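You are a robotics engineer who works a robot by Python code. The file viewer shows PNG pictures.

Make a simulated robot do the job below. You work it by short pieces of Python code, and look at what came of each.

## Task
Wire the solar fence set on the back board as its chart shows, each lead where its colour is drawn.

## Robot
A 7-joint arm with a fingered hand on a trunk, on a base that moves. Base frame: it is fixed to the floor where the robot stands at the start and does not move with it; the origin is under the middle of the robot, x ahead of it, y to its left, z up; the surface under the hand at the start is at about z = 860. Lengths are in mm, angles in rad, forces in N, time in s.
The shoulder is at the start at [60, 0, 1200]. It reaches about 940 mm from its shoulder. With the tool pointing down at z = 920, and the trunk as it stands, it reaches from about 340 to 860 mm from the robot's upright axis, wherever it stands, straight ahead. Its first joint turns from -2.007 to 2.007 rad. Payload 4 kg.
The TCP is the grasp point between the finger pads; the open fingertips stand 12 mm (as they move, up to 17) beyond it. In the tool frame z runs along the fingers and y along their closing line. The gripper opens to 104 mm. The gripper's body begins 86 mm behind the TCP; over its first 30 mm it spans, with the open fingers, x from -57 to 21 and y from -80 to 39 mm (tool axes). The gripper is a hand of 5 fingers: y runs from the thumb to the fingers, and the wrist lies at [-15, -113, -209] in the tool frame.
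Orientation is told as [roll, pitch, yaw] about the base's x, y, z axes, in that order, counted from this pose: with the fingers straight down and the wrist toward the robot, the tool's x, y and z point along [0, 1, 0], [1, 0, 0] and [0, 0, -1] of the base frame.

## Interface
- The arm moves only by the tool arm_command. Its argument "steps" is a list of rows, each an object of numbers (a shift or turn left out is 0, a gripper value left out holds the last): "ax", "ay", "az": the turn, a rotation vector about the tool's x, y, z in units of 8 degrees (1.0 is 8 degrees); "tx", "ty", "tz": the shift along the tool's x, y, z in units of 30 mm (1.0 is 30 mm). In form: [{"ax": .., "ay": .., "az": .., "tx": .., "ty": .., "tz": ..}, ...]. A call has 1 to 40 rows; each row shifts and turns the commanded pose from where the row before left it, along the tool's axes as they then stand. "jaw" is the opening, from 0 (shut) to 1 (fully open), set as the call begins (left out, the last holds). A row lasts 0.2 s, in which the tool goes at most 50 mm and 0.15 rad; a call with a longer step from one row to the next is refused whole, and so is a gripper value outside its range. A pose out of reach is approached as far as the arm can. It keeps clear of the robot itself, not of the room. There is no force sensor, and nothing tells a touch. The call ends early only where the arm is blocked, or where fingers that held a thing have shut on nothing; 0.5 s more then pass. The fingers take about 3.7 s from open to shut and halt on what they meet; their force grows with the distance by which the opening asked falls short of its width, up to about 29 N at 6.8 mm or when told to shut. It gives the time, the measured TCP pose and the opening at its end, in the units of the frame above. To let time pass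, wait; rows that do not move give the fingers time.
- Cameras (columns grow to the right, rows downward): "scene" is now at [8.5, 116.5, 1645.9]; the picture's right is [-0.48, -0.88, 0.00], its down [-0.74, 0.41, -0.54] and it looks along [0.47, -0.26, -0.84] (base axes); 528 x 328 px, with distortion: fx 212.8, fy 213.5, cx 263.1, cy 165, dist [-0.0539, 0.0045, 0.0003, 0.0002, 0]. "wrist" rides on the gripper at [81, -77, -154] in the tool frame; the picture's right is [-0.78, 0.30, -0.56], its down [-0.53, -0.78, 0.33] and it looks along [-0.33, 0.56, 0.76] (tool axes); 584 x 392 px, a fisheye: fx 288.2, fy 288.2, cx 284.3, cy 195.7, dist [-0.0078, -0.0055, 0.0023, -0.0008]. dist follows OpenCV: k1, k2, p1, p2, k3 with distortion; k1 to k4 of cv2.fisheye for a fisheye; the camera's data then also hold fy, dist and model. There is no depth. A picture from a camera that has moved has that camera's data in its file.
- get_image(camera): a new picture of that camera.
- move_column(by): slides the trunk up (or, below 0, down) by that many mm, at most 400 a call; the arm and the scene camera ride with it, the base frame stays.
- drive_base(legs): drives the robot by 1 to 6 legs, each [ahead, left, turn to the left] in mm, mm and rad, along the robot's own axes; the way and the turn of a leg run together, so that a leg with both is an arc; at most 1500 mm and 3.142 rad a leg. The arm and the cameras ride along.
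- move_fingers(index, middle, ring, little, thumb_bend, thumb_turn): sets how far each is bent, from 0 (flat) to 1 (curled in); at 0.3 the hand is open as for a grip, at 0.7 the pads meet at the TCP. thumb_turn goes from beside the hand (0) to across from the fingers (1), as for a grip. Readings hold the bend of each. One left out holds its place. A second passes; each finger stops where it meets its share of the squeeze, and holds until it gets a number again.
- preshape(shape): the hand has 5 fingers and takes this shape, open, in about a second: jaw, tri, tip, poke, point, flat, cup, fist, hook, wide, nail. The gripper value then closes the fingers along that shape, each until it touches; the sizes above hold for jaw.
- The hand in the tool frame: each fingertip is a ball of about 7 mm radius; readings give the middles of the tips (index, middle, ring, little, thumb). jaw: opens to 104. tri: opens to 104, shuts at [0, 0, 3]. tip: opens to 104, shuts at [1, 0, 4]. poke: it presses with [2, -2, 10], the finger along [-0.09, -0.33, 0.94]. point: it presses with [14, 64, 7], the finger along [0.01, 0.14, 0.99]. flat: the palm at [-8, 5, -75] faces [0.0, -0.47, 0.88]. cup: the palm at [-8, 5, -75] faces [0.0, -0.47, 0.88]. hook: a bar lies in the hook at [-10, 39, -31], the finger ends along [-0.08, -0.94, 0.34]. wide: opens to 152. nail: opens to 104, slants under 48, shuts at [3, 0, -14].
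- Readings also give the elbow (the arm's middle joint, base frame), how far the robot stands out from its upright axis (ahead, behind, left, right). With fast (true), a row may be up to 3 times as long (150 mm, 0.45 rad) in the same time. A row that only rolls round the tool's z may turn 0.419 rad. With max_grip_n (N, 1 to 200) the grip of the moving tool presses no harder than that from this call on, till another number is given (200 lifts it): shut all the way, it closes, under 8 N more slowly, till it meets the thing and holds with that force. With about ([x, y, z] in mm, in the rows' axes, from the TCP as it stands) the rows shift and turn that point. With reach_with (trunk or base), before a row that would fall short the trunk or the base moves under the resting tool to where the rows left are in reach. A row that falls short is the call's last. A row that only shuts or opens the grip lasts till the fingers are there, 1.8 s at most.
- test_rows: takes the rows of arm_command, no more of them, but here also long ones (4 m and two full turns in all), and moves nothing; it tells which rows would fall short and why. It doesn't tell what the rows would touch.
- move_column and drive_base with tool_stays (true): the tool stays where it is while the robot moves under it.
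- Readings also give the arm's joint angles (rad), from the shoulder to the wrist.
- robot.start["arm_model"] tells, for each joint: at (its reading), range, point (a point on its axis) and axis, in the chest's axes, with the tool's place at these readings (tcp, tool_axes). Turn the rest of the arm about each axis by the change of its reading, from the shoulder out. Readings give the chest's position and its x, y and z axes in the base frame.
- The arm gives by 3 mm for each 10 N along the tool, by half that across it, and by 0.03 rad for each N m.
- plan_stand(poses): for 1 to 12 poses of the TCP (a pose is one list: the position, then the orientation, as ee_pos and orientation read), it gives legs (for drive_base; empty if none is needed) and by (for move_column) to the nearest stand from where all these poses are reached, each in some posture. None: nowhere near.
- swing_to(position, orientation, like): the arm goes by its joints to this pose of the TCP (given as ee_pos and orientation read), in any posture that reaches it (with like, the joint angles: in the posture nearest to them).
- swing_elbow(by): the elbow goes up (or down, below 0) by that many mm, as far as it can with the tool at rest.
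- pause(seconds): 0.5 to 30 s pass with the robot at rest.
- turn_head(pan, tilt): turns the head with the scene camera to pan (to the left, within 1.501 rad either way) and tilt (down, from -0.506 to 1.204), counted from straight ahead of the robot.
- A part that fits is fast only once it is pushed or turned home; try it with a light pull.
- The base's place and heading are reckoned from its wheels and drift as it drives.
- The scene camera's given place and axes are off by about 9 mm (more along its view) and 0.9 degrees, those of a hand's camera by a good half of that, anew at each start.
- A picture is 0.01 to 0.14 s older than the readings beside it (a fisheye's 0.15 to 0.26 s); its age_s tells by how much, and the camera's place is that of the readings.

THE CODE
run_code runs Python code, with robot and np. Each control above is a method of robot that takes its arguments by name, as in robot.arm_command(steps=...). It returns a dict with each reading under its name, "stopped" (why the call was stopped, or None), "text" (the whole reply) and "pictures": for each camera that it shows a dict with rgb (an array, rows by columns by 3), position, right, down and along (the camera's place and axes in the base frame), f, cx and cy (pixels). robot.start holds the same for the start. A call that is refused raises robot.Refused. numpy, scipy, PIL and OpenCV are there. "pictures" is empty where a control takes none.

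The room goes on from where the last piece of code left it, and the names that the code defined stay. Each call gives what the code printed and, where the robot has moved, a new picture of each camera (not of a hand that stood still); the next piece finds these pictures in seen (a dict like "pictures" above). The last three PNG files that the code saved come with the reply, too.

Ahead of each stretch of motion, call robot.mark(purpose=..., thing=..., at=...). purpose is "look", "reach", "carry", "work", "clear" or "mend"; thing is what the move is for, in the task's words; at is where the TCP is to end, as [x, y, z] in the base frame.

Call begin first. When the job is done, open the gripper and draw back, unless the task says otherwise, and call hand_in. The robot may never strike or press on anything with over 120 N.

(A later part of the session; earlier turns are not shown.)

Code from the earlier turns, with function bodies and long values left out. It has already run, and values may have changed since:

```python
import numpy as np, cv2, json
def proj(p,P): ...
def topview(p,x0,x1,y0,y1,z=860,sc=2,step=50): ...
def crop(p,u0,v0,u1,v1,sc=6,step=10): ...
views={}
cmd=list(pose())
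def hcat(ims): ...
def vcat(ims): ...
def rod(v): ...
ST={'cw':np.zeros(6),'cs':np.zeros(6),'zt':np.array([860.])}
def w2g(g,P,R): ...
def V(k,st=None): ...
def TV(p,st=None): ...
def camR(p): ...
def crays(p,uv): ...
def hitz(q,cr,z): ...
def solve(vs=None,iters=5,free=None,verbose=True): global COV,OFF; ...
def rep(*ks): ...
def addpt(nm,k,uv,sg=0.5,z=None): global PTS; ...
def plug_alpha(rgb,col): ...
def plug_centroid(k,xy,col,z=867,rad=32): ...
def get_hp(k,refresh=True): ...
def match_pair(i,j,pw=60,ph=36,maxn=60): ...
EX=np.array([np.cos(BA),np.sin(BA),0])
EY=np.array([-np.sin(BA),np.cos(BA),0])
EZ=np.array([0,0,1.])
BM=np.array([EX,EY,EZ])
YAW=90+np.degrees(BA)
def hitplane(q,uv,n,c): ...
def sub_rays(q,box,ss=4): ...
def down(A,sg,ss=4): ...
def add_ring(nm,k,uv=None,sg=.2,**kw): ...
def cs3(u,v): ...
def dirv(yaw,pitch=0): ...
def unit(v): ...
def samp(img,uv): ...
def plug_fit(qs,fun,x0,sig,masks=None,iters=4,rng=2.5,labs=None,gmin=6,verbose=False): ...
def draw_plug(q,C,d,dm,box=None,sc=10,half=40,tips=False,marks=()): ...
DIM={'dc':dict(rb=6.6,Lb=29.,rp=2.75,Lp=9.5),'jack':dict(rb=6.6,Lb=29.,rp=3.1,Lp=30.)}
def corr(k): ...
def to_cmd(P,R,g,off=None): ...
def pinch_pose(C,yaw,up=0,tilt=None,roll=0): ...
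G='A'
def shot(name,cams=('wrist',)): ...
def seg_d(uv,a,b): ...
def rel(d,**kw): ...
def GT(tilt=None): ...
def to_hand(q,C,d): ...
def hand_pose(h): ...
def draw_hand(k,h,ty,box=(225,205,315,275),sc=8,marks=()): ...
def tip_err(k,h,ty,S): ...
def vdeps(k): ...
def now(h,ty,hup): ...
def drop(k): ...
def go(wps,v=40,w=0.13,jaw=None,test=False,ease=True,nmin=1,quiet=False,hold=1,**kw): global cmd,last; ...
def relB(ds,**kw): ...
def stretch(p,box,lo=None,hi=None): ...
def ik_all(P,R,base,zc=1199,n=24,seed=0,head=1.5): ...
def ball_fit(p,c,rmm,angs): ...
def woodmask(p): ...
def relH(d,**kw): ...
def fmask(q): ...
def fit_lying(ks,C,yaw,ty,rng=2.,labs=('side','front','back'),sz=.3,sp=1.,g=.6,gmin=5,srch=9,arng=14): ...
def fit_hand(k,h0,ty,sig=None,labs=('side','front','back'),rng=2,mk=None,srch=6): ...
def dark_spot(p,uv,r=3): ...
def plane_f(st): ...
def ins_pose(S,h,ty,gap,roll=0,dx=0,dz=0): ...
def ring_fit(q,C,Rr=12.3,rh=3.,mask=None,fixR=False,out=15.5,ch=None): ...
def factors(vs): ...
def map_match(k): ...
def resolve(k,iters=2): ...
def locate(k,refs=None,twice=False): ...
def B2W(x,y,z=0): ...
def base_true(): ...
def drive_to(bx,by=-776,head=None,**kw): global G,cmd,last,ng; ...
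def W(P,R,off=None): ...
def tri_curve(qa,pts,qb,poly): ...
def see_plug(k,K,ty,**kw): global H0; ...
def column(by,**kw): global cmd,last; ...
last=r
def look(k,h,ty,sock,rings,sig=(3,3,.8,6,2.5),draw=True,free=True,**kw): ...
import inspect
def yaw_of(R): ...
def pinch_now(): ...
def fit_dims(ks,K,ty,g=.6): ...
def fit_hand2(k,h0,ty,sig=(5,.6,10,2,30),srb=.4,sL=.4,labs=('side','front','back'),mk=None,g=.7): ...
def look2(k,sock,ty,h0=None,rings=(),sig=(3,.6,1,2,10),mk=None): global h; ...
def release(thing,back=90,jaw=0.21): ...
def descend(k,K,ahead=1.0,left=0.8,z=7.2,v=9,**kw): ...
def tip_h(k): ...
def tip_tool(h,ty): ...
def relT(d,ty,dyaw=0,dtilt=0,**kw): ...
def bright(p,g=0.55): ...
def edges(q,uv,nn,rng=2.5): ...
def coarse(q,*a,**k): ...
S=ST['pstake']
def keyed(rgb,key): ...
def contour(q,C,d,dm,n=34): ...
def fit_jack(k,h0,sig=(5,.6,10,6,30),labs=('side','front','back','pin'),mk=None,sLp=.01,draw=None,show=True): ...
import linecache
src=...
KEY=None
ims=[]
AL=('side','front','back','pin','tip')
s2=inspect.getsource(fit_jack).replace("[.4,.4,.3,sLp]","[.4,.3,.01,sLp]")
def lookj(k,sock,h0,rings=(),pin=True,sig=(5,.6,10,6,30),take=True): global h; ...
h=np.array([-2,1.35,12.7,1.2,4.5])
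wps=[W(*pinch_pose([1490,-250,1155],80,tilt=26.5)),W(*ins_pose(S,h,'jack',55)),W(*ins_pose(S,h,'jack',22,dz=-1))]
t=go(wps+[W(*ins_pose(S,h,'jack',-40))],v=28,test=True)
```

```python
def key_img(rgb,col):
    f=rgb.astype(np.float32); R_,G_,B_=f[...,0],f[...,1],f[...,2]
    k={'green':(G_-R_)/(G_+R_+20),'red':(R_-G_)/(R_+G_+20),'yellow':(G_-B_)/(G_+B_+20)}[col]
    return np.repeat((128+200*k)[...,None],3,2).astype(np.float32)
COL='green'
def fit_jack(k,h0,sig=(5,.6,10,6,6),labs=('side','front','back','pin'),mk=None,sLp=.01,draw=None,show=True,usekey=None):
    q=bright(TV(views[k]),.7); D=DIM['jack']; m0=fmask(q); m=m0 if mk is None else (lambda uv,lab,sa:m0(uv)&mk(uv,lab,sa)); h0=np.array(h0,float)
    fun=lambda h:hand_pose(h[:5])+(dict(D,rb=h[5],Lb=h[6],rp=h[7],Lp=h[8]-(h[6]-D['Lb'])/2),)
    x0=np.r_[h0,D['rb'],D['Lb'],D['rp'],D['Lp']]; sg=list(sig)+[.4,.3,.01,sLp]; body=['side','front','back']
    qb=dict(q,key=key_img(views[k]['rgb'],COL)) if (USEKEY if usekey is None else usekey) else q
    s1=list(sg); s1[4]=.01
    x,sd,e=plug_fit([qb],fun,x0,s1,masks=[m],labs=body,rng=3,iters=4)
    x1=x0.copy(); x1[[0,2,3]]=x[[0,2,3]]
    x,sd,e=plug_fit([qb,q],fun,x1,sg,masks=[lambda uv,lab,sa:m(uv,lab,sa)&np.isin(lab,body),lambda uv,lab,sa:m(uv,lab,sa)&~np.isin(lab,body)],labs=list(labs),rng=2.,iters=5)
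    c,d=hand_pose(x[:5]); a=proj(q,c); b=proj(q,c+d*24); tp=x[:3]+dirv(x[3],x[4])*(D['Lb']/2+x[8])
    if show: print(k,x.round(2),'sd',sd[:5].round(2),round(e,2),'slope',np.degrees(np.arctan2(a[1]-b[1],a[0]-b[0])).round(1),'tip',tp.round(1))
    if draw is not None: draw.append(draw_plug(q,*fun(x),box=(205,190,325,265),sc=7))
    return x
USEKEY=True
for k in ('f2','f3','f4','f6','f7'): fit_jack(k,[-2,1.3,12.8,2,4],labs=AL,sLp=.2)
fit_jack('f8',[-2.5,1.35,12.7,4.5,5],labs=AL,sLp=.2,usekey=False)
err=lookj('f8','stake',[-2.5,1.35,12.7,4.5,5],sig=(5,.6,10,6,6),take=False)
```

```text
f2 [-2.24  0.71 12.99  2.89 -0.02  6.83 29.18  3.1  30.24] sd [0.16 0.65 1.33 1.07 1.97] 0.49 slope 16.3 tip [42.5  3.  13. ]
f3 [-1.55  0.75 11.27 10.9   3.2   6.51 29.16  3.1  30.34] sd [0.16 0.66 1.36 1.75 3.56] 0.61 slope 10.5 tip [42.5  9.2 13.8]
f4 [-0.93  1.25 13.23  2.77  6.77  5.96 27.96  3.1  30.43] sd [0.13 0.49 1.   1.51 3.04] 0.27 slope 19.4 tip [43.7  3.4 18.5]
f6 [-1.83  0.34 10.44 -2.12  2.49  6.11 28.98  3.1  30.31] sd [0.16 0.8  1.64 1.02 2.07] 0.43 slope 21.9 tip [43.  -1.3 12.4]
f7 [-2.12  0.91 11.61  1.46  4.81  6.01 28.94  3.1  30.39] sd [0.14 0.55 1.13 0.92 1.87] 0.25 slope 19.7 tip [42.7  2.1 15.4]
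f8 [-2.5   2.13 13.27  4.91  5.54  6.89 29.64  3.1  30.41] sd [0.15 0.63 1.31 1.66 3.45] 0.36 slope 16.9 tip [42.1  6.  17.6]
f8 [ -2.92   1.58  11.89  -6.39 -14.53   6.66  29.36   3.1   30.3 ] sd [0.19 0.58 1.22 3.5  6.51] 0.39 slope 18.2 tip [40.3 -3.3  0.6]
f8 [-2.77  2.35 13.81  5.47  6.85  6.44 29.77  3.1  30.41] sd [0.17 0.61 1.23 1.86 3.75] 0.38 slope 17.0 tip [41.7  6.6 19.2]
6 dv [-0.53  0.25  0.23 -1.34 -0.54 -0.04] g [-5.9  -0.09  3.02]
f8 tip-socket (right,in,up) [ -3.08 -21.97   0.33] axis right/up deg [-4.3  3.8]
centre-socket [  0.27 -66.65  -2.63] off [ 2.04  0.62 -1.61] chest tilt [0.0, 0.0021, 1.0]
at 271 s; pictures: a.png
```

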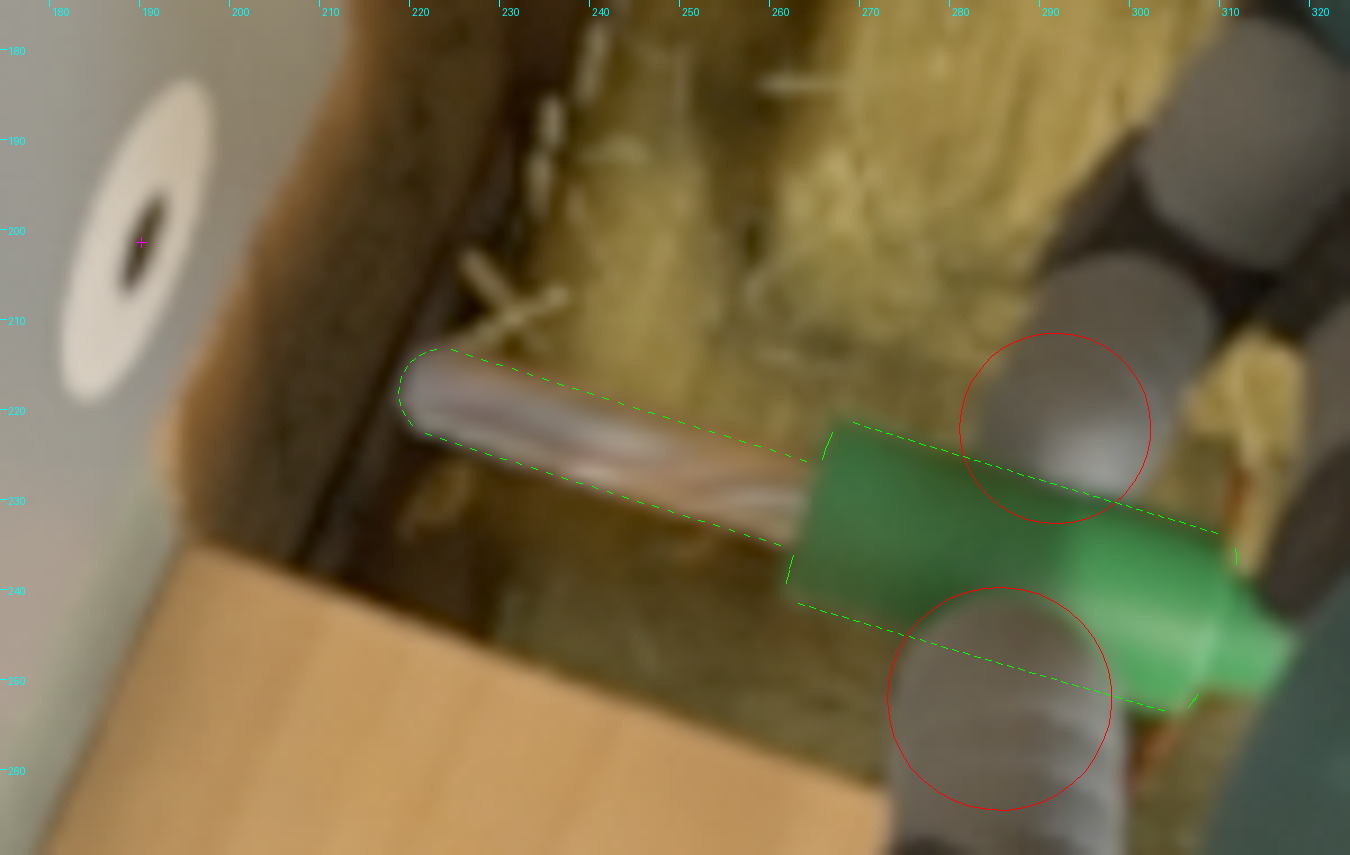

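```python
h=np.array([-2.6,2.1,13.3,5.1,6.0])
relT([2.6,19.5,0.0],'jack',dyaw=-2.5,dtilt=-0.8,v=7,hold=2)
err=lookj('f9','stake',[-2.5,1.6,12.9,5,5.5],rings=['stake'],sig=(5,.6,10,6,5))
```

```text
7 rows; stopped None t 272.6 pos [1552.3 -127.9 1144.9] errB [ 2.1  0.3 -0.8] [ 0.001  0.003 -0.001] gap 7.2 tips [4.0, 9.8, -13.1] [2.6, -12.6, -15.6] q [0.112, 1.005, -0.223, 0.958, -0.578, 0.798, 1.922] elbow [1303.4, -513.9, 1456.9] chest [1245.9, -863.7, 1271.1]
f9 [ -3.18   1.91  12.62  -6.48 -15.26   6.59  29.45   3.1   30.3 ] sd [0.19 0.63 1.32 3.82 6.98] 0.45 slope 17.9 tip [39.9 -3.   0.8]
f9 [-3.22  1.76 12.67  6.04  8.11  6.42 30.39  3.1  30.16] sd [0.17 0.45 0.93 1.79 3.6 ] 0.42 slope 17.0 tip [40.8  6.4 19. ]
stake f9 [213.67 216.7 ] R 12.3 rms 4.1 B [1546.05    30.571 1160.049]
6 dv [ 0.73 -0.7  -0.46 -1.88 -1.07  1.82] g [-4.91 -0.68  3.91]
f9 tip-socket (right,in,up) [ 1.03 -4.05  0.55] axis right/up deg [-2.5  4.3]
centre-socket [  2.95 -48.78  -2.81] off [ 3.16 -0.04 -1.3 ] chest tilt [0.0, 0.0023, 1.0]
at 273 s; pictures: scene, wrist, a.png
```

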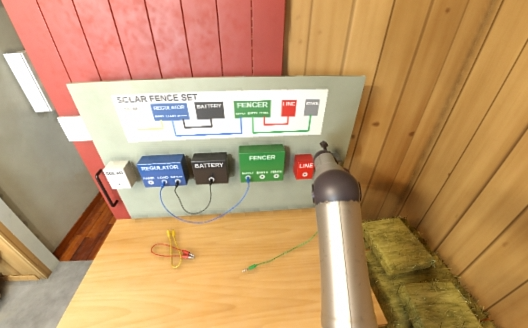

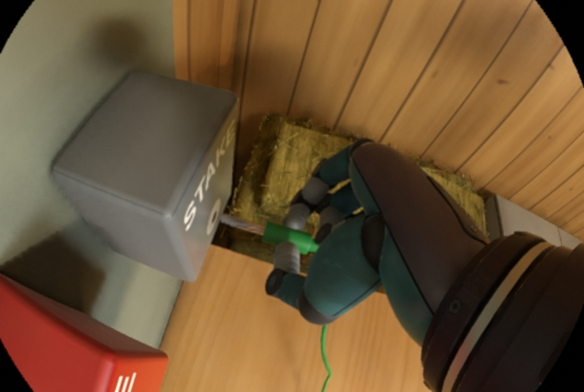

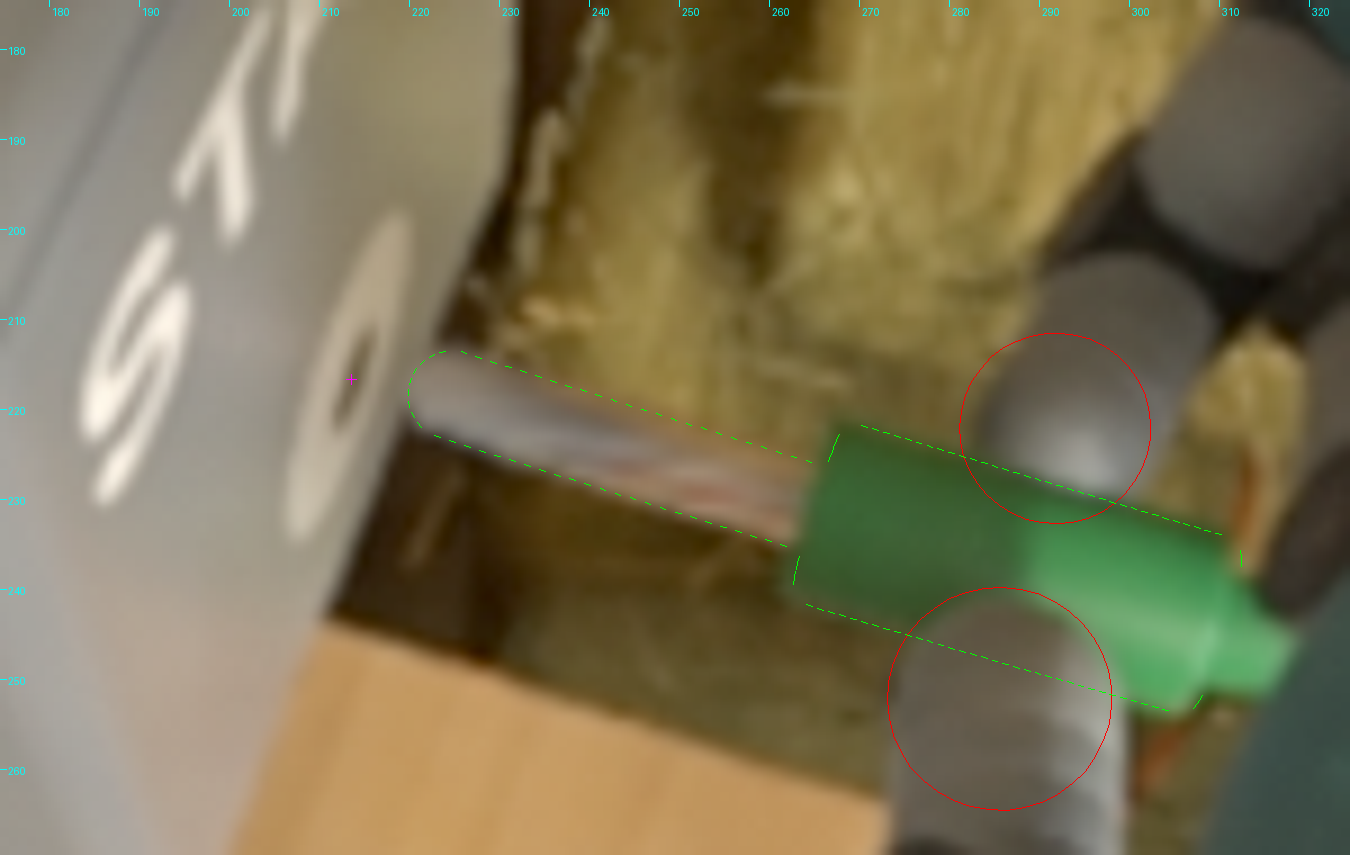

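```python
robot.mark(purpose='work',thing='green lead, first plug, into STAKE',at=[float(v) for v in cmd[0]+EY*33])
relB([[-0.9,2.5,0.1],[-1.1,9,0.4]],v=2.0,hold=2)
err=lookj('f10','stake',[-2.8,1.6,12.9,4.5,5.5],rings=['stake'],pin=False,sig=(5,.6,10,6,.05))
```

```text
9 rows; stopped None t 274.5 pos [1552.  -119.8 1144.7] errB [ 2.3 -0.7 -1.4] [ 0.001  0.001 -0.001] gap 7.1 tips [4.8, 8.0, -14.6] [2.7, -12.7, -15.3] q [0.115, 1.033, -0.216, 0.901, -0.569, 0.826, 1.906] elbow [1306.0, -511.2, 1451.1] chest [1245.9, -863.7, 1271.1]
f10 [-2.95  2.17 13.35  4.62  5.5   6.57 30.03  3.1  30.3 ] sd [0.11 0.91 1.9  0.36 0.05] 0.32 slope 17.1 tip [41.6  5.8 17.7]
stake f10 [229.34 220.11] R 12.3 rms 4.0 B [1546.136   30.647 1160.124]
6 dv [ 0.76  0.58 -0.37  0.33 -1.38  0.37] g [-4.55 -0.49  4.01]
f10 tip-socket (right,in,up) [ 0.26  6.54 -0.16] axis right/up deg [-1.   1.7]
centre-socket [  1.03 -38.33  -1.51] off [ 2.46  0.83 -1.07] chest tilt [0.0, 0.0023, 1.0]
at 275 s; pictures: scene, wrist, a.png
```

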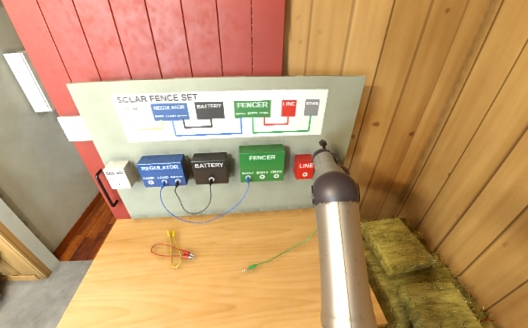

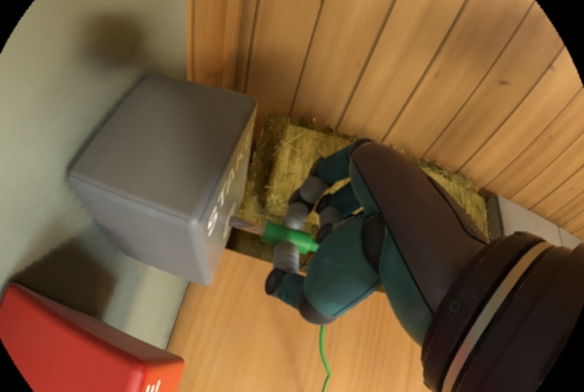

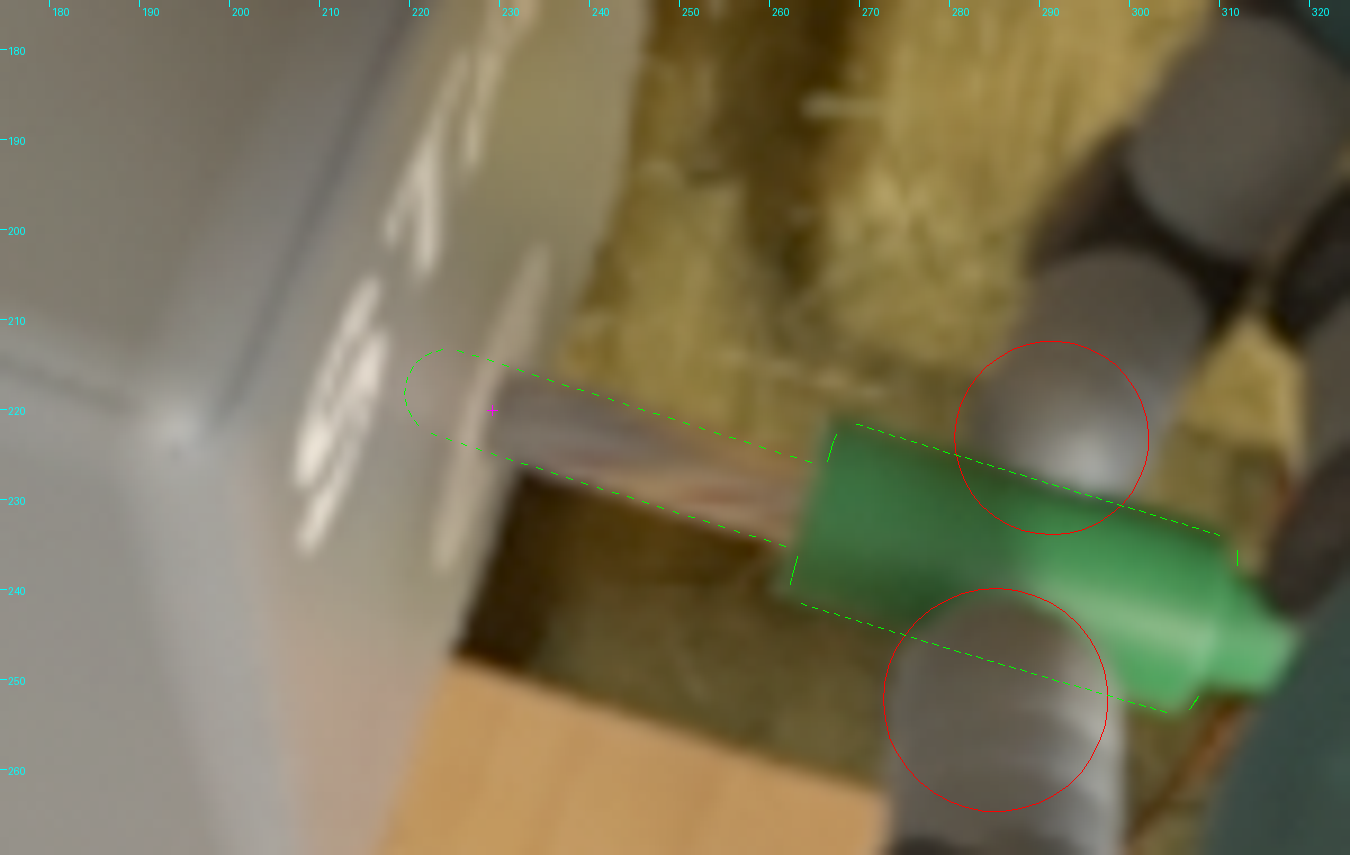

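```python
relB([[-0.8,6,1.0],[-1.6,16,1.3]],v=2.5,hold=2)
err=lookj('f11','stake',[-2.8,1.6,12.9,3.5,4],pin=False,sig=(5,.6,10,6,.05))
```

```text
11 rows; stopped None t 277.7 pos [1552.  -105.6 1145.8] errB [ 2.8 -2.5 -1.6] [ 0.001  0.001 -0.002] gap 6.7 tips [3.8, 8.1, -14.0] [1.2, -13.4, -16.4] q [0.122, 1.08, -0.206, 0.81, -0.555, 0.869, 1.881] elbow [1311.2, -504.7, 1435.4] chest [1245.4, -866.2, 1271.6]
f11 [-3.73  2.18 13.77  3.48  4.    6.53 30.25  3.1  30.3 ] sd [0.12 0.93 1.94 0.36 0.05] 0.4 slope 17.5 tip [41.   4.9 16.9]
6 dv [ 0.32 -0.76  0.31 -1.3  -0.28 -0.12] g [-4.57 -0.64  3.85]
f11 tip-socket (right,in,up) [ 0.11 17.82  0.51] axis right/up deg [0.2 0.2]
centre-socket [ -0.05 -27.08   0.35] off [ 2.93 -2.98 -0.97] chest tilt [-0.0004, 0.0012, 1.0]
at 278 s; pictures: scene, wrist, a.png
```

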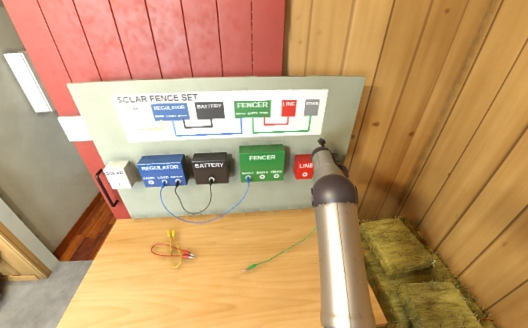

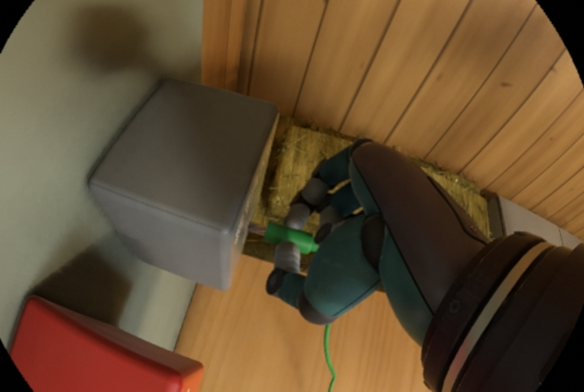

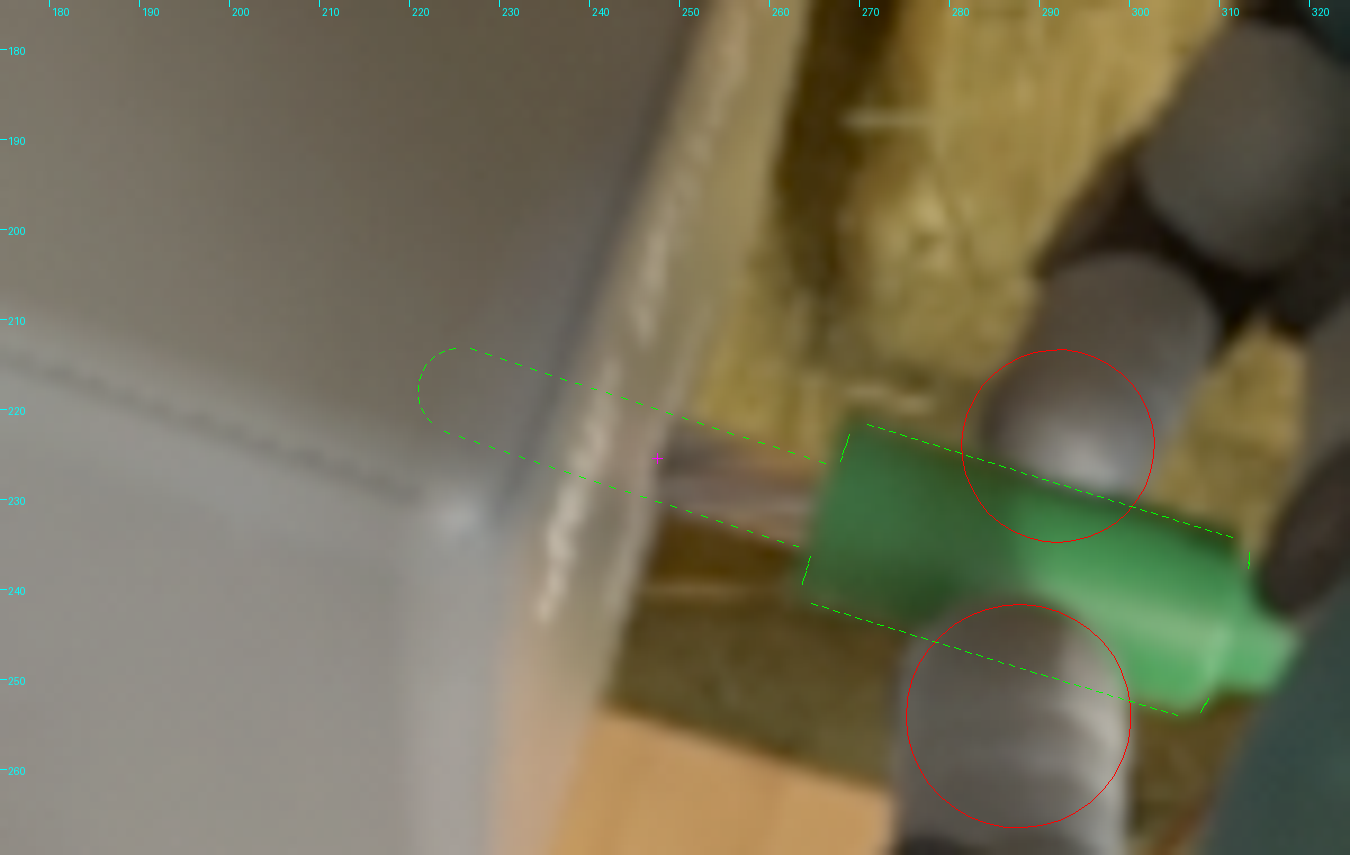

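```python
relB([[-1.2,14,0.0]],v=2.2,hold=2)
err=lookj('f12','stake',[-3.6,1.6,13.2,3.5,4],pin=False,sig=(5,.6,10,6,.05))
```

```text
10 rows; stopped None t 279.9 pos [1553.6  -92.7 1146.3] errB [ 4.6 -3.6 -1.1] [ 0.001  0.001 -0.006] gap 6.8 tips [3.8, 8.1, -14.0] [1.1, -12.6, -16.0] q [0.131, 1.134, -0.195, 0.703, -0.541, 0.92, 1.859] elbow [1317.0, -496.4, 1420.2] chest [1245.8, -866.2, 1271.6]
f12 [-5.54  1.04 11.82  3.41  4.    6.49 28.58  3.1  30.3 ] sd [0.11 0.88 1.84 0.46 0.05] 0.37 slope 17.5 tip [39.2  3.7 14.9]
4 dv [-0.09 -0.47 -0.5   0.38  0.15  0.58] g [-4.44 -0.81  4.07]
f12 tip-socket (right,in,up) [ 1.26 28.19 -1.27] axis right/up deg [0.5 0.2]
centre-socket [  0.89 -16.71  -1.46] off [ 4.09 -4.49 -0.96] chest tilt [-0.0006, 0.0002, 1.0]
at 280 s; pictures: scene, wrist, a.png
```

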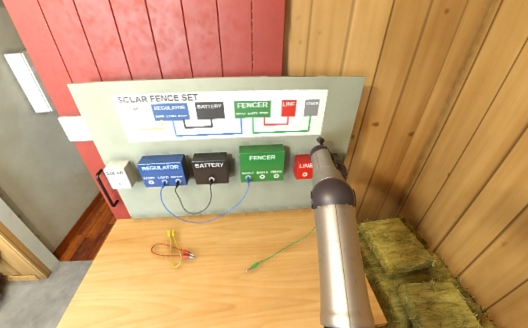

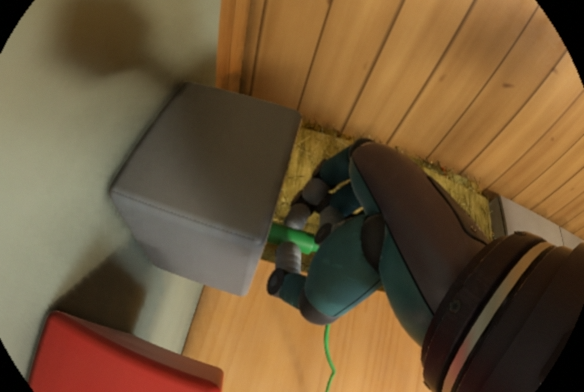

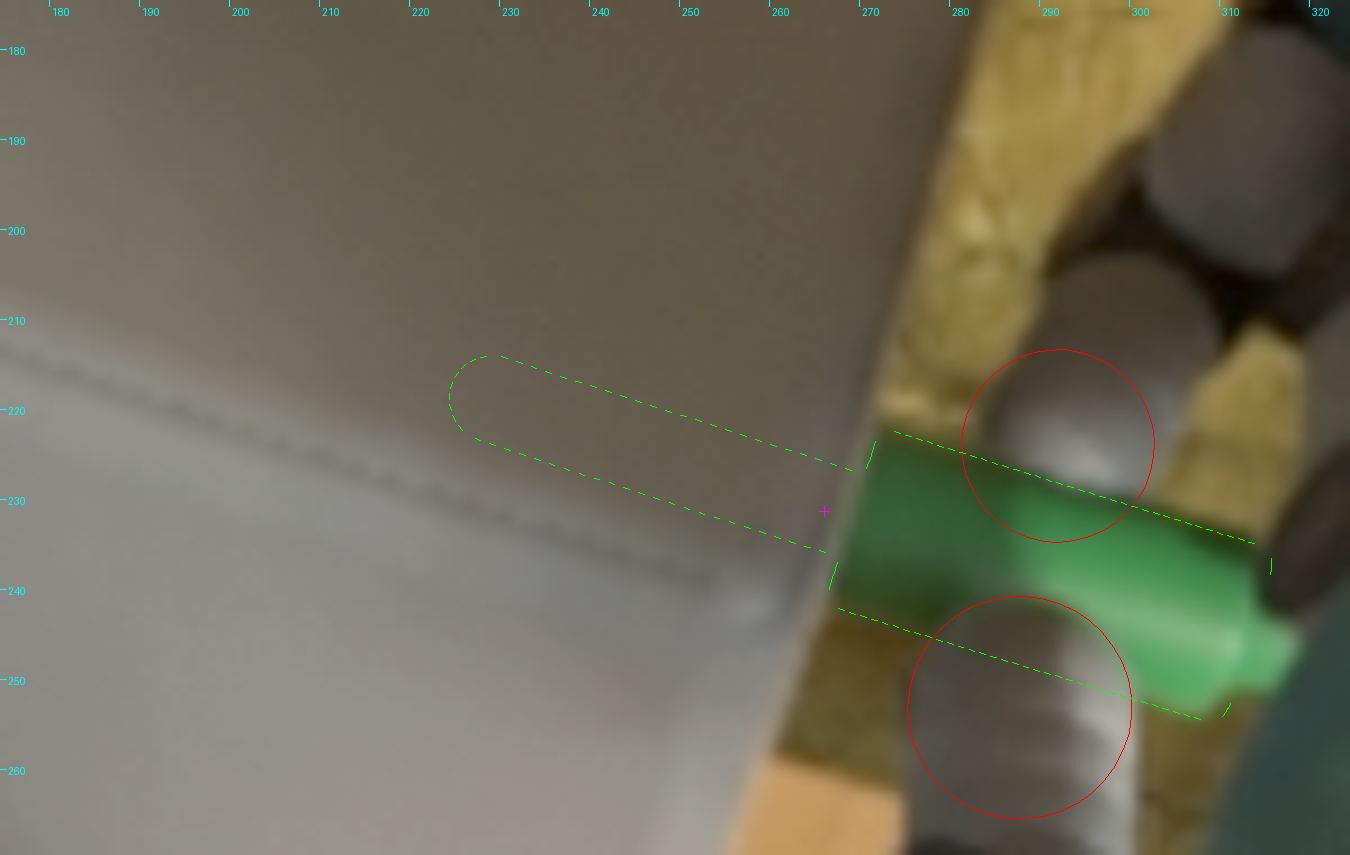

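```python
relB([[-0.7,2.0,0.0]],v=1.4,hold=2)
shot('f13'); locate('f13')
for k in ('f11','f12','f13'):
    x=fit_jack(k,[-4.2,1.6,13.2,3.5,4],sig=(5,.6,10,6,.05),labs=('side','back'),usekey=False,mk=lambda uv,lab,sa:(sa<10)&((lab!='back')|(uv[:,1]>243))); tip_err(k,x[:5],'jack',S)
relB([[4.3,-10.0,-0.3]],v=2.2,hold=2)
err=lookj('f14','stake',[-2.6,1.6,13.0,3.0,4],pin=False,sig=(5,.6,10,6,.05))
k='f14'; x=fit_jack(k,h,sig=(5,.6,10,6,.05),labs=('side','back'),usekey=False,mk=lambda uv,lab,sa:(sa<10)&((lab!='back')|(uv[:,1]>243))); tip_err(k,x[:5],'jack',S)
hcat([crop(bright(V(k),.7),245,205,325,270,sc=7) for k in ('f12','f13','f14')]).save('b.png')
```

```text
5 rows; stopped None t 281.1 pos [1552.   -92.8 1146.4] errB [ 3.7 -5.8 -1. ] [ 0.001  0.001 -0.007] gap 7.0 tips [4.5, 9.8, -14.4] [0.1, -12.2, -16.3] q [0.131, 1.141, -0.195, 0.689, -0.539, 0.927, 1.857] elbow [1315.3, -495.9, 1418.0] chest [1245.9, -866.6, 1271.6]
f13 4 dv [ 0.26 -0.11  0.18  0.12 -0.3   0.2 ] g [-4.32 -0.86  4.16]
f11 [-3.83  1.63 13.17  4.8   4.    6.83 29.2   3.1  30.3 ] sd [0.24 0.59 1.24 0.6  0.05] 0.21 slope 16.3 tip [40.8  5.4 16.3]
f11 tip-socket (right,in,up) [-0.39 17.61 -0.04] axis right/up deg [-1.1  0.2]
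f12 [-4.55  1.63 14.72  0.98  4.    6.81 29.2   3.1  30.3 ] sd [0.25 0.59 1.24 0.69 0.05] 0.21 slope 19.7 tip [40.2  2.4 17.9]
f12 tip-socket (right,in,up) [ 2.69 29.35  1.56] axis right/up deg [2.9 0.2]
f13 [-4.93  1.63 14.61  1.85  4.    6.84 29.2   3.1  30.3 ] sd [0.25 0.59 1.24 0.64 0.05] 0.22 slope 18.9 tip [39.8  3.1 17.7]
f13 tip-socket (right,in,up) [ 1.58 29.37  1.33] axis right/up deg [2.1 0.2]
9 rows; stopped None t 282.9 pos [1552.4  -95.1 1146.4] errB [-0.   2.  -0.7] [ 0.002  0.003 -0.001] gap 6.4 tips [3.5, 9.0, -13.5] [2.2, -12.8, -15.0] q [0.129, 1.112, -0.201, 0.742, -0.543, 0.897, 1.862] elbow [1315.2, -498.7, 1426.4] chest [1244.5, -861.8, 1272.0]
f14 [-4.61  1.88 13.6   4.11  4.    6.14 29.49  3.1  30.3 ] sd [0.1  0.62 1.29 0.45 0.05] 0.41 slope 16.9 tip [40.1  5.1 16.7]
4 dv [ 0.02  0.37 -0.18  1.21  0.01  0.1 ] g [-4.32 -0.79  4.17]
f14 tip-socket (right,in,up) [-0.03 28.58  0.76] axis right/up deg [-0.5  0.4]
centre-socket [  0.39 -16.32   0.45] off [ 0.69  2.8  -0.46] chest tilt [-0.0005, 0.0028, 1.0]
f14 [-4.04  1.92 14.67  1.55  4.    6.93 29.2   3.1  30.3 ] sd [0.25 0.6  1.25 0.64 0.05] 0.39 slope 19.2 tip [40.7  3.1 17.8]
f14 tip-socket (right,in,up) [ 1.98 29.2   1.78] axis right/up deg [2.  0.4]
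at 283 s; pictures: scene, wrist, a.png, b.png
```

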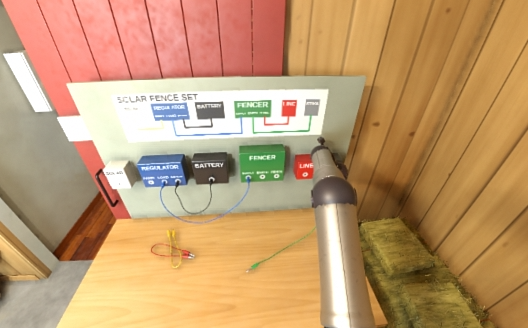

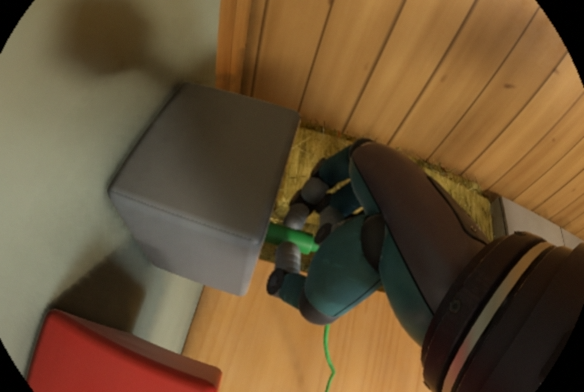

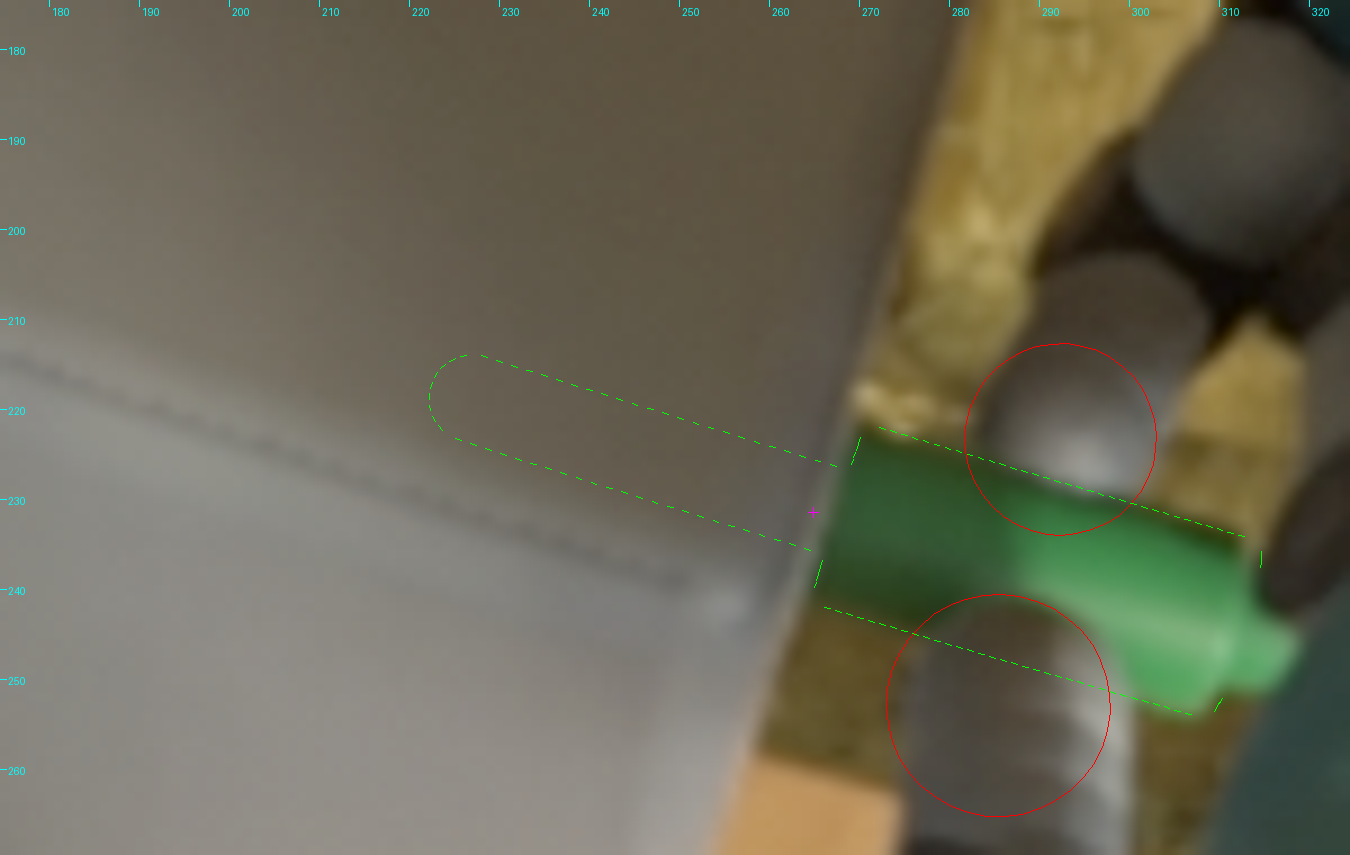

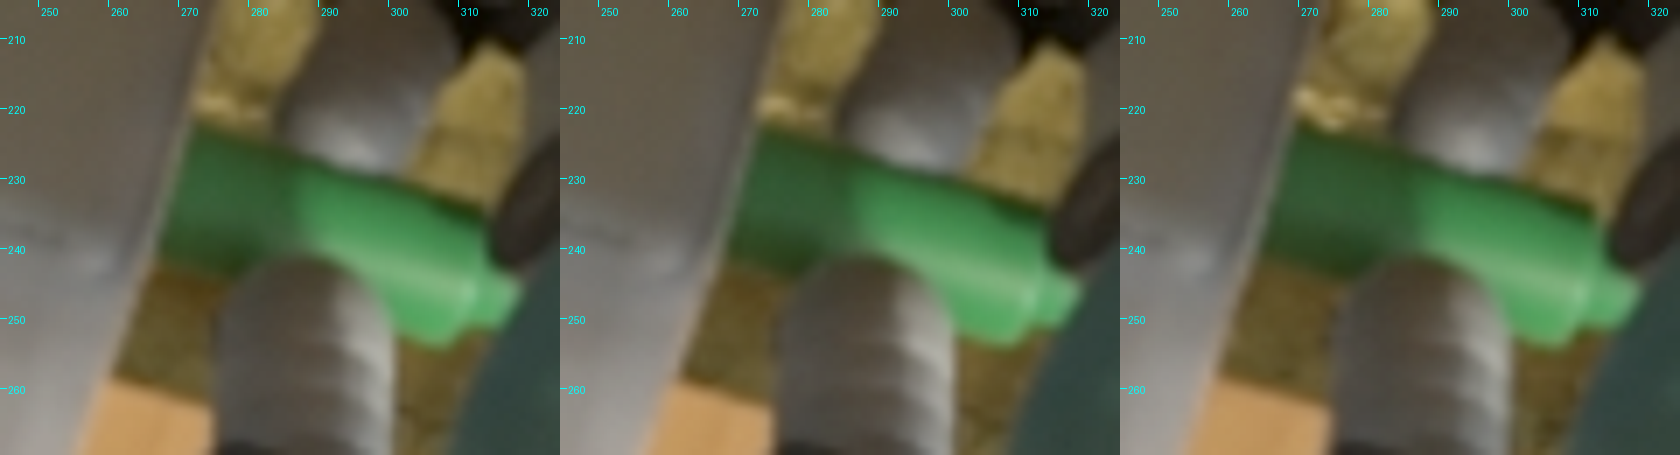

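```python
release('green lead, first plug',back=95)
shot('f15',('scene','wrist')); locate('f15')
crop(V('f15'),110,160,230,250,sc=9).save('a.png')
topview(V('f15s'),900,1600,-500,0,z=866,sc=1.6).save('b.png')
def seated(k,sock,ty,key=None):
    global KEY
    D=DIM[ty]; S=ST['p'+sock]; k0=KEY; KEY=key; q=bright(V(k),.7); KEY=k0
    fun=lambda x:(S+EX*x[0]-dirv(YAW+x[2],x[3])*(D['Lb']/2+x[1]),dirv(YAW+x[2],x[3]),D)
    x,sd,e=plug_fit([q],fun,[0,.5,0,0],[1,3,3,1],labs=['side','back'],rng=2.5); print(k,sock,'dx,gap,yaw,pitch',x.round(2),sd.round(2),round(e,2)); return draw_plug(q,*fun(x),half=36,sc=8)
hcat([seated('f15','stake','jack'),seated('e12','load','dcb'),seated('d21','supply','dcb')]).save('c.png'); _=seated('e12','rbat','dc')
```

```text
5 rows; stopped None t 285.8 pos [1554.2  -97.3 1150.4] errB [ 2.   0.4 -0.7] [0.001 0.001 0.   ] gap 21.7 tips [2.3, 19.8, -12.3] [2.5, -19.4, -14.7] q [0.131, 1.101, -0.202, 0.75, -0.541, 0.897, 1.859] elbow [1313.6, -499.5, 1426.6] chest [1246.4, -863.4, 1273.6]
9 rows; stopped None t 287.7 pos [1547.5 -189.6 1173.8] errB [2.3 2.9 0.7] [ 0.001  0.002 -0.001] gap 21.9 tips [2.3, 19.8, -12.3] [2.5, -19.4, -14.7] q [0.082, 0.796, -0.262, 1.271, -0.634, 0.696, 1.972] elbow [1289.1, -558.4, 1515.8] chest [1246.3, -863.9, 1273.4]
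f15 13 dv [ 0.49  1.23 -0.23  2.51 -0.85 -0.96] g [-4.34 -0.56  3.99]
f15 stake dx,gap,yaw,pitch [1.08 0.87 0.06 0.25] [0.09 0.18 0.52 1.01] 0.2
e12 load dx,gap,yaw,pitch [-0.47  1.01 -1.74  1.1 ] [0.11 0.27 0.72 1.63] 0.2
d21 supply dx,gap,yaw,pitch [0.3 1.  0.3 0.5] [0.1  0.46 0.56 1.11] 0.27
e12 rbat dx,gap,yaw,pitch [-0.3   2.27 -1.69  0.46] [0.13 0.23 0.86 1.09] 0.12
at 288 s; pictures: scene, wrist, a.png, b.png, c.png
```

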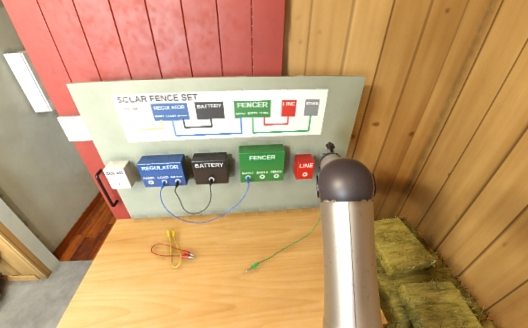

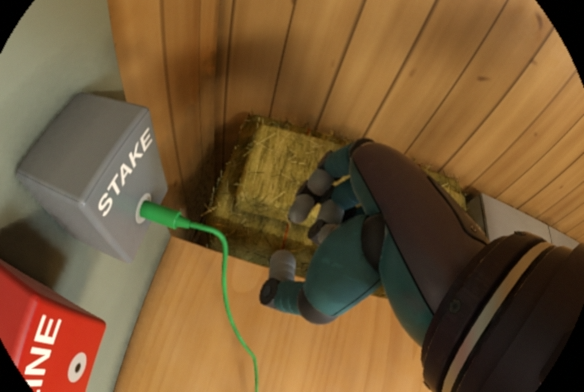

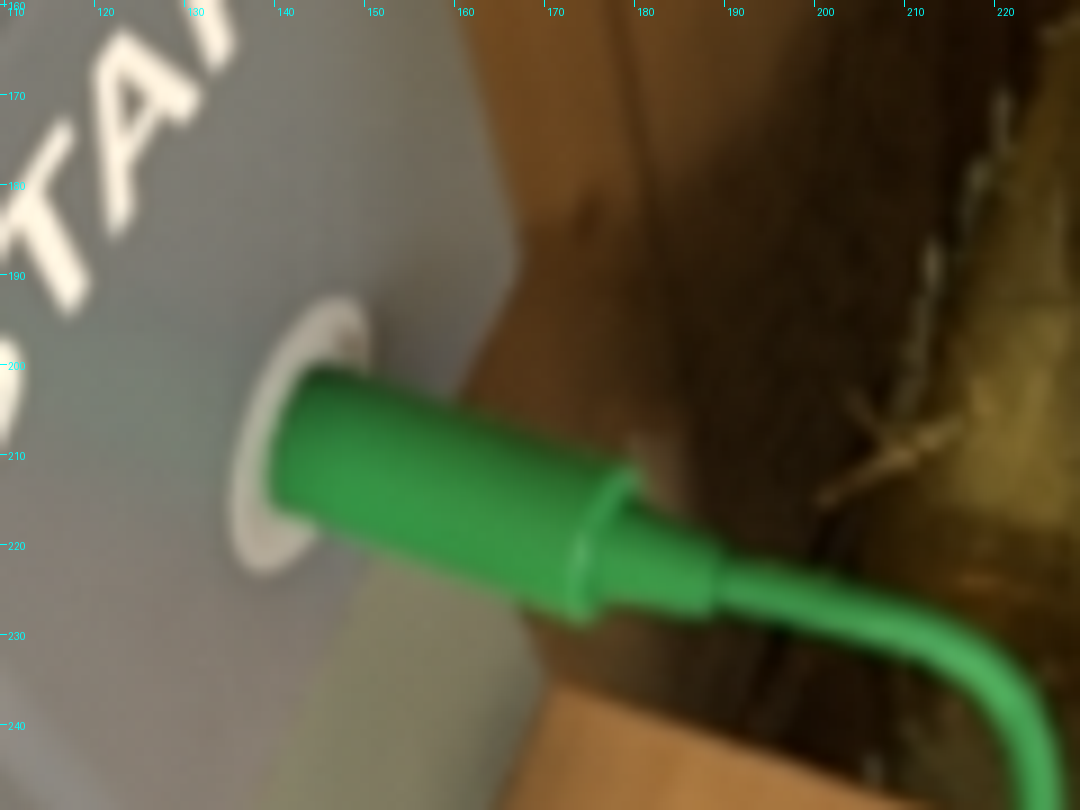

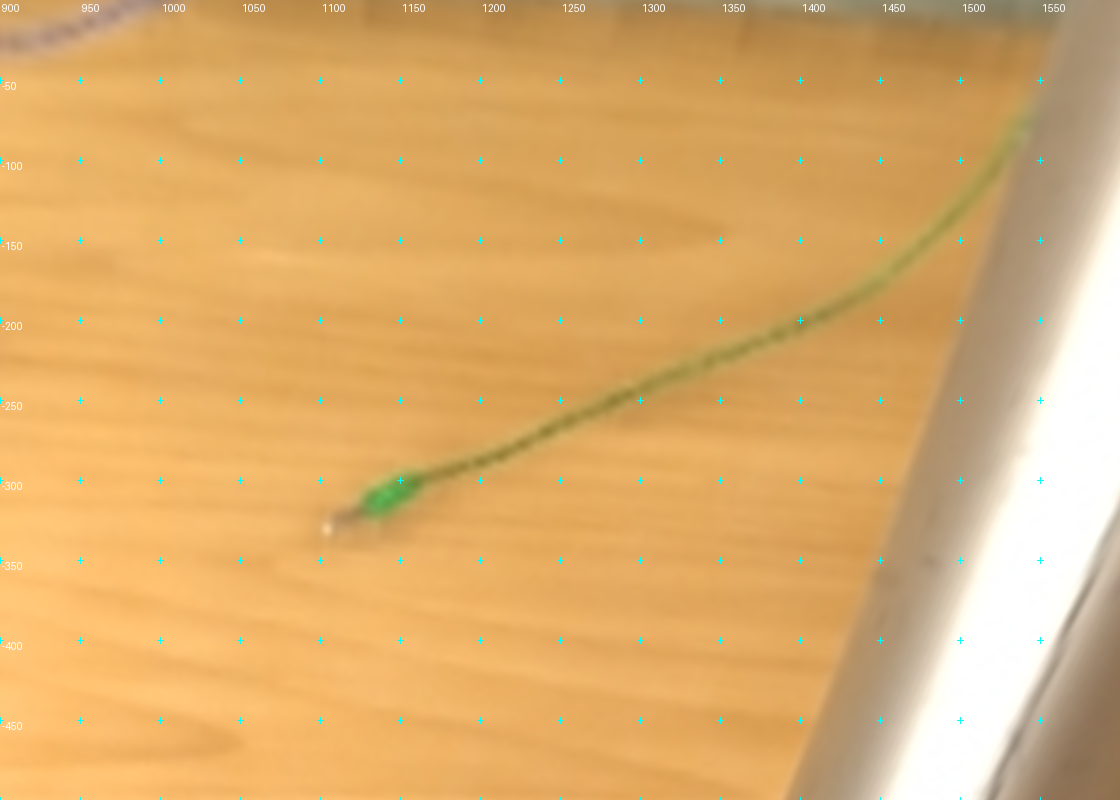

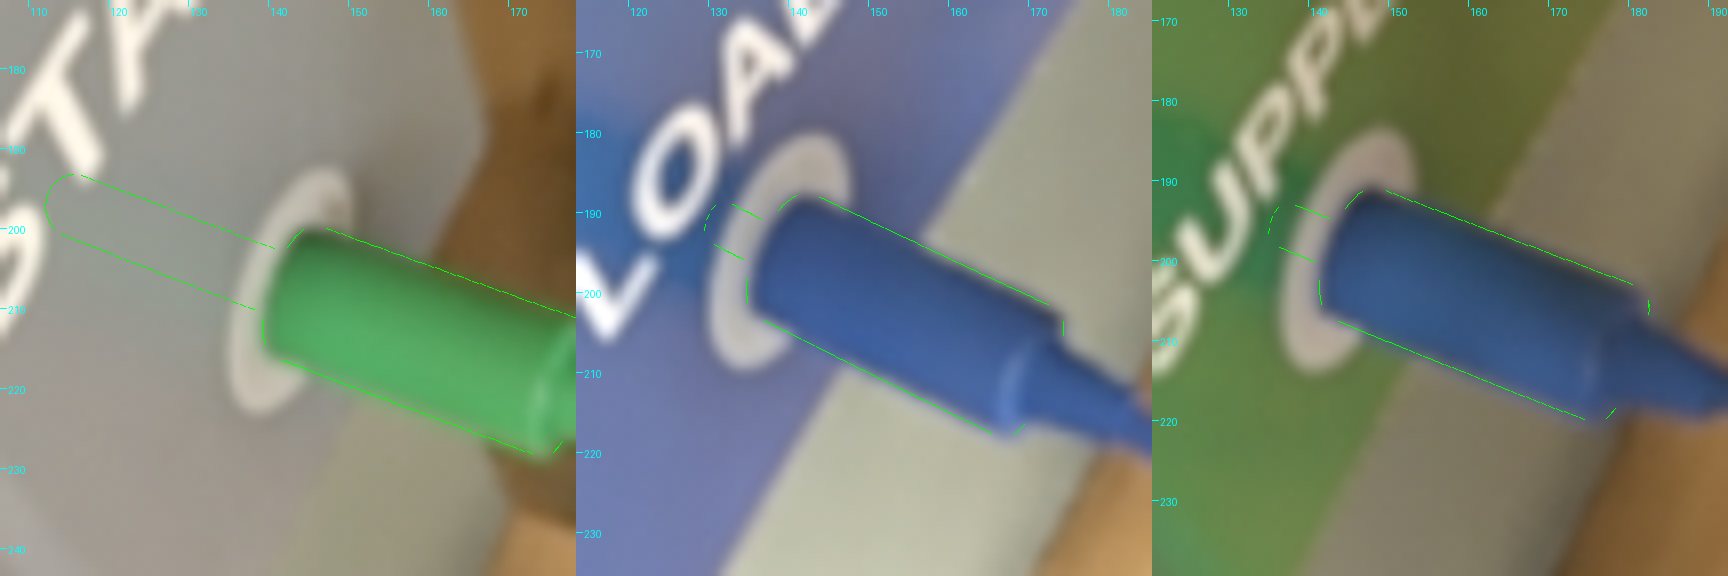

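```python
def seated(k,sock,ty,key=None,sc=8,half=30):
    global KEY
    D=DIM[ty]; S=ST['p'+sock]; k0=KEY; KEY=key; q0=V(k); q=bright(q0,.7); KEY=k0
    for it in range(2):
        fun=lambda x:(S+EX*x[0]-dirv(YAW+x[2],x[3])*(D['Lb']/2+x[1]),dirv(YAW+x[2],x[3]),dict(D,Lb=x[4]))
        x,sd,e=plug_fit([q],fun,[0,1,0,0,D['Lb']],[1,3,3,1,1],labs=['side','back','front'],rng=2.5)
        if it: break
        C,d,_=fun(x); th=np.linspace(0,6.28,24)[:,None]; rim=(D['rb']+1.2)*(np.cos(th)*EX+np.sin(th)*EZ); hull=cv2.convexHull(proj(q,np.vstack([C+d*15.3+rim,C-d*15+rim])).astype(np.float32))
        u,ang,Cn,er=ring_fit(q0,S,mask=lambda uv:np.array([cv2.pointPolygonTest(hull,(float(a),float(b)),True)<-.7 for a,b in uv]),fixR=True); dS=BM@(Cn-S); S=Cn
    print(k,sock,'ring shift',dS.round(2),'dx,gap,yaw,pitch,L',x.round(2),sd.round(2),round(e,2)); C,d,D2=fun(x); c=proj(q,C+d*3).round().astype(int); u0=int(np.clip(c[0]-half,0,584-2*half)); v0=int(np.clip(c[1]-half,0,392-2*half))
    return draw_plug(q,C,d,D2,box=(u0,v0,u0+2*half,v0+2*half),sc=sc)
ims=[seated(*a) for a in [('f15','stake','jack'),('e12','load','dcb'),('d21','supply','dcb'),('e12','rbat','dc'),('d0','rbat','dc'),('e4','rbat','dc'),('d0','bat','dc'),('e4','bat','dc'),('c0','bat','dc')]]
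vcat([hcat(ims[i:i+3]) for i in (0,3,6)]).save('a.png')
```

```text
f15 stake ring shift [ 0.97 -0.56  0.11] dx,gap,yaw,pitch,L [ 0.09  0.24 -0.02  0.27 29.35] [0.09 0.14 0.51 1.01 0.2 ] 0.18
e12 load ring shift [-0.2  -0.17 -0.18] dx,gap,yaw,pitch,L [-0.2   0.92 -1.76  1.07 29.01] [0.11 0.21 0.71 1.58 0.23] 0.19
d21 supply ring shift [ 0.43 -0.32  0.01] dx,gap,yaw,pitch,L [-0.12  0.4   0.24  0.48 29.07] [0.09 0.19 0.56 1.1  0.32] 0.25
e12 rbat ring shift [-0.07  0.   -0.05] dx,gap,yaw,pitch,L [-0.21  2.27 -1.66  0.46 28.98] [0.13 0.18 0.85 1.08 0.23] 0.11
d0 rbat ring shift [-0.29 -0.08 -0.17] dx,gap,yaw,pitch,L [ 0.55  1.49 -0.51  0.75 35.37] [0.11 0.21 0.62 1.29 0.3 ] 0.35
e4 rbat ring shift [ 0.09 -0.02 -0.01] dx,gap,yaw,pitch,L [ 0.11  2.38  0.51 -0.13 29.91] [0.09 0.26 0.27 0.95 0.35] 0.14
d0 bat ring shift [ 0.97 -2.62 -0.6 ] dx,gap,yaw,pitch,L [-0.11  1.25 -4.14  0.61 28.67] [0.2  0.25 1.48 1.2  0.31] 0.18
e4 bat ring shift [ 0.09 -0.14 -0.05] dx,gap,yaw,pitch,L [-0.39  1.07 -3.39  0.4  29.01] [0.18 0.28 1.07 1.05 0.35] 0.2
c0 bat ring shift [-0.12  0.16 -0.01] dx,gap,yaw,pitch,L [-0.38  0.75 -3.38  0.48 28.63] [0.11 0.14 0.75 1.12 0.22] 0.13
at 288 s; pictures: a.png
```

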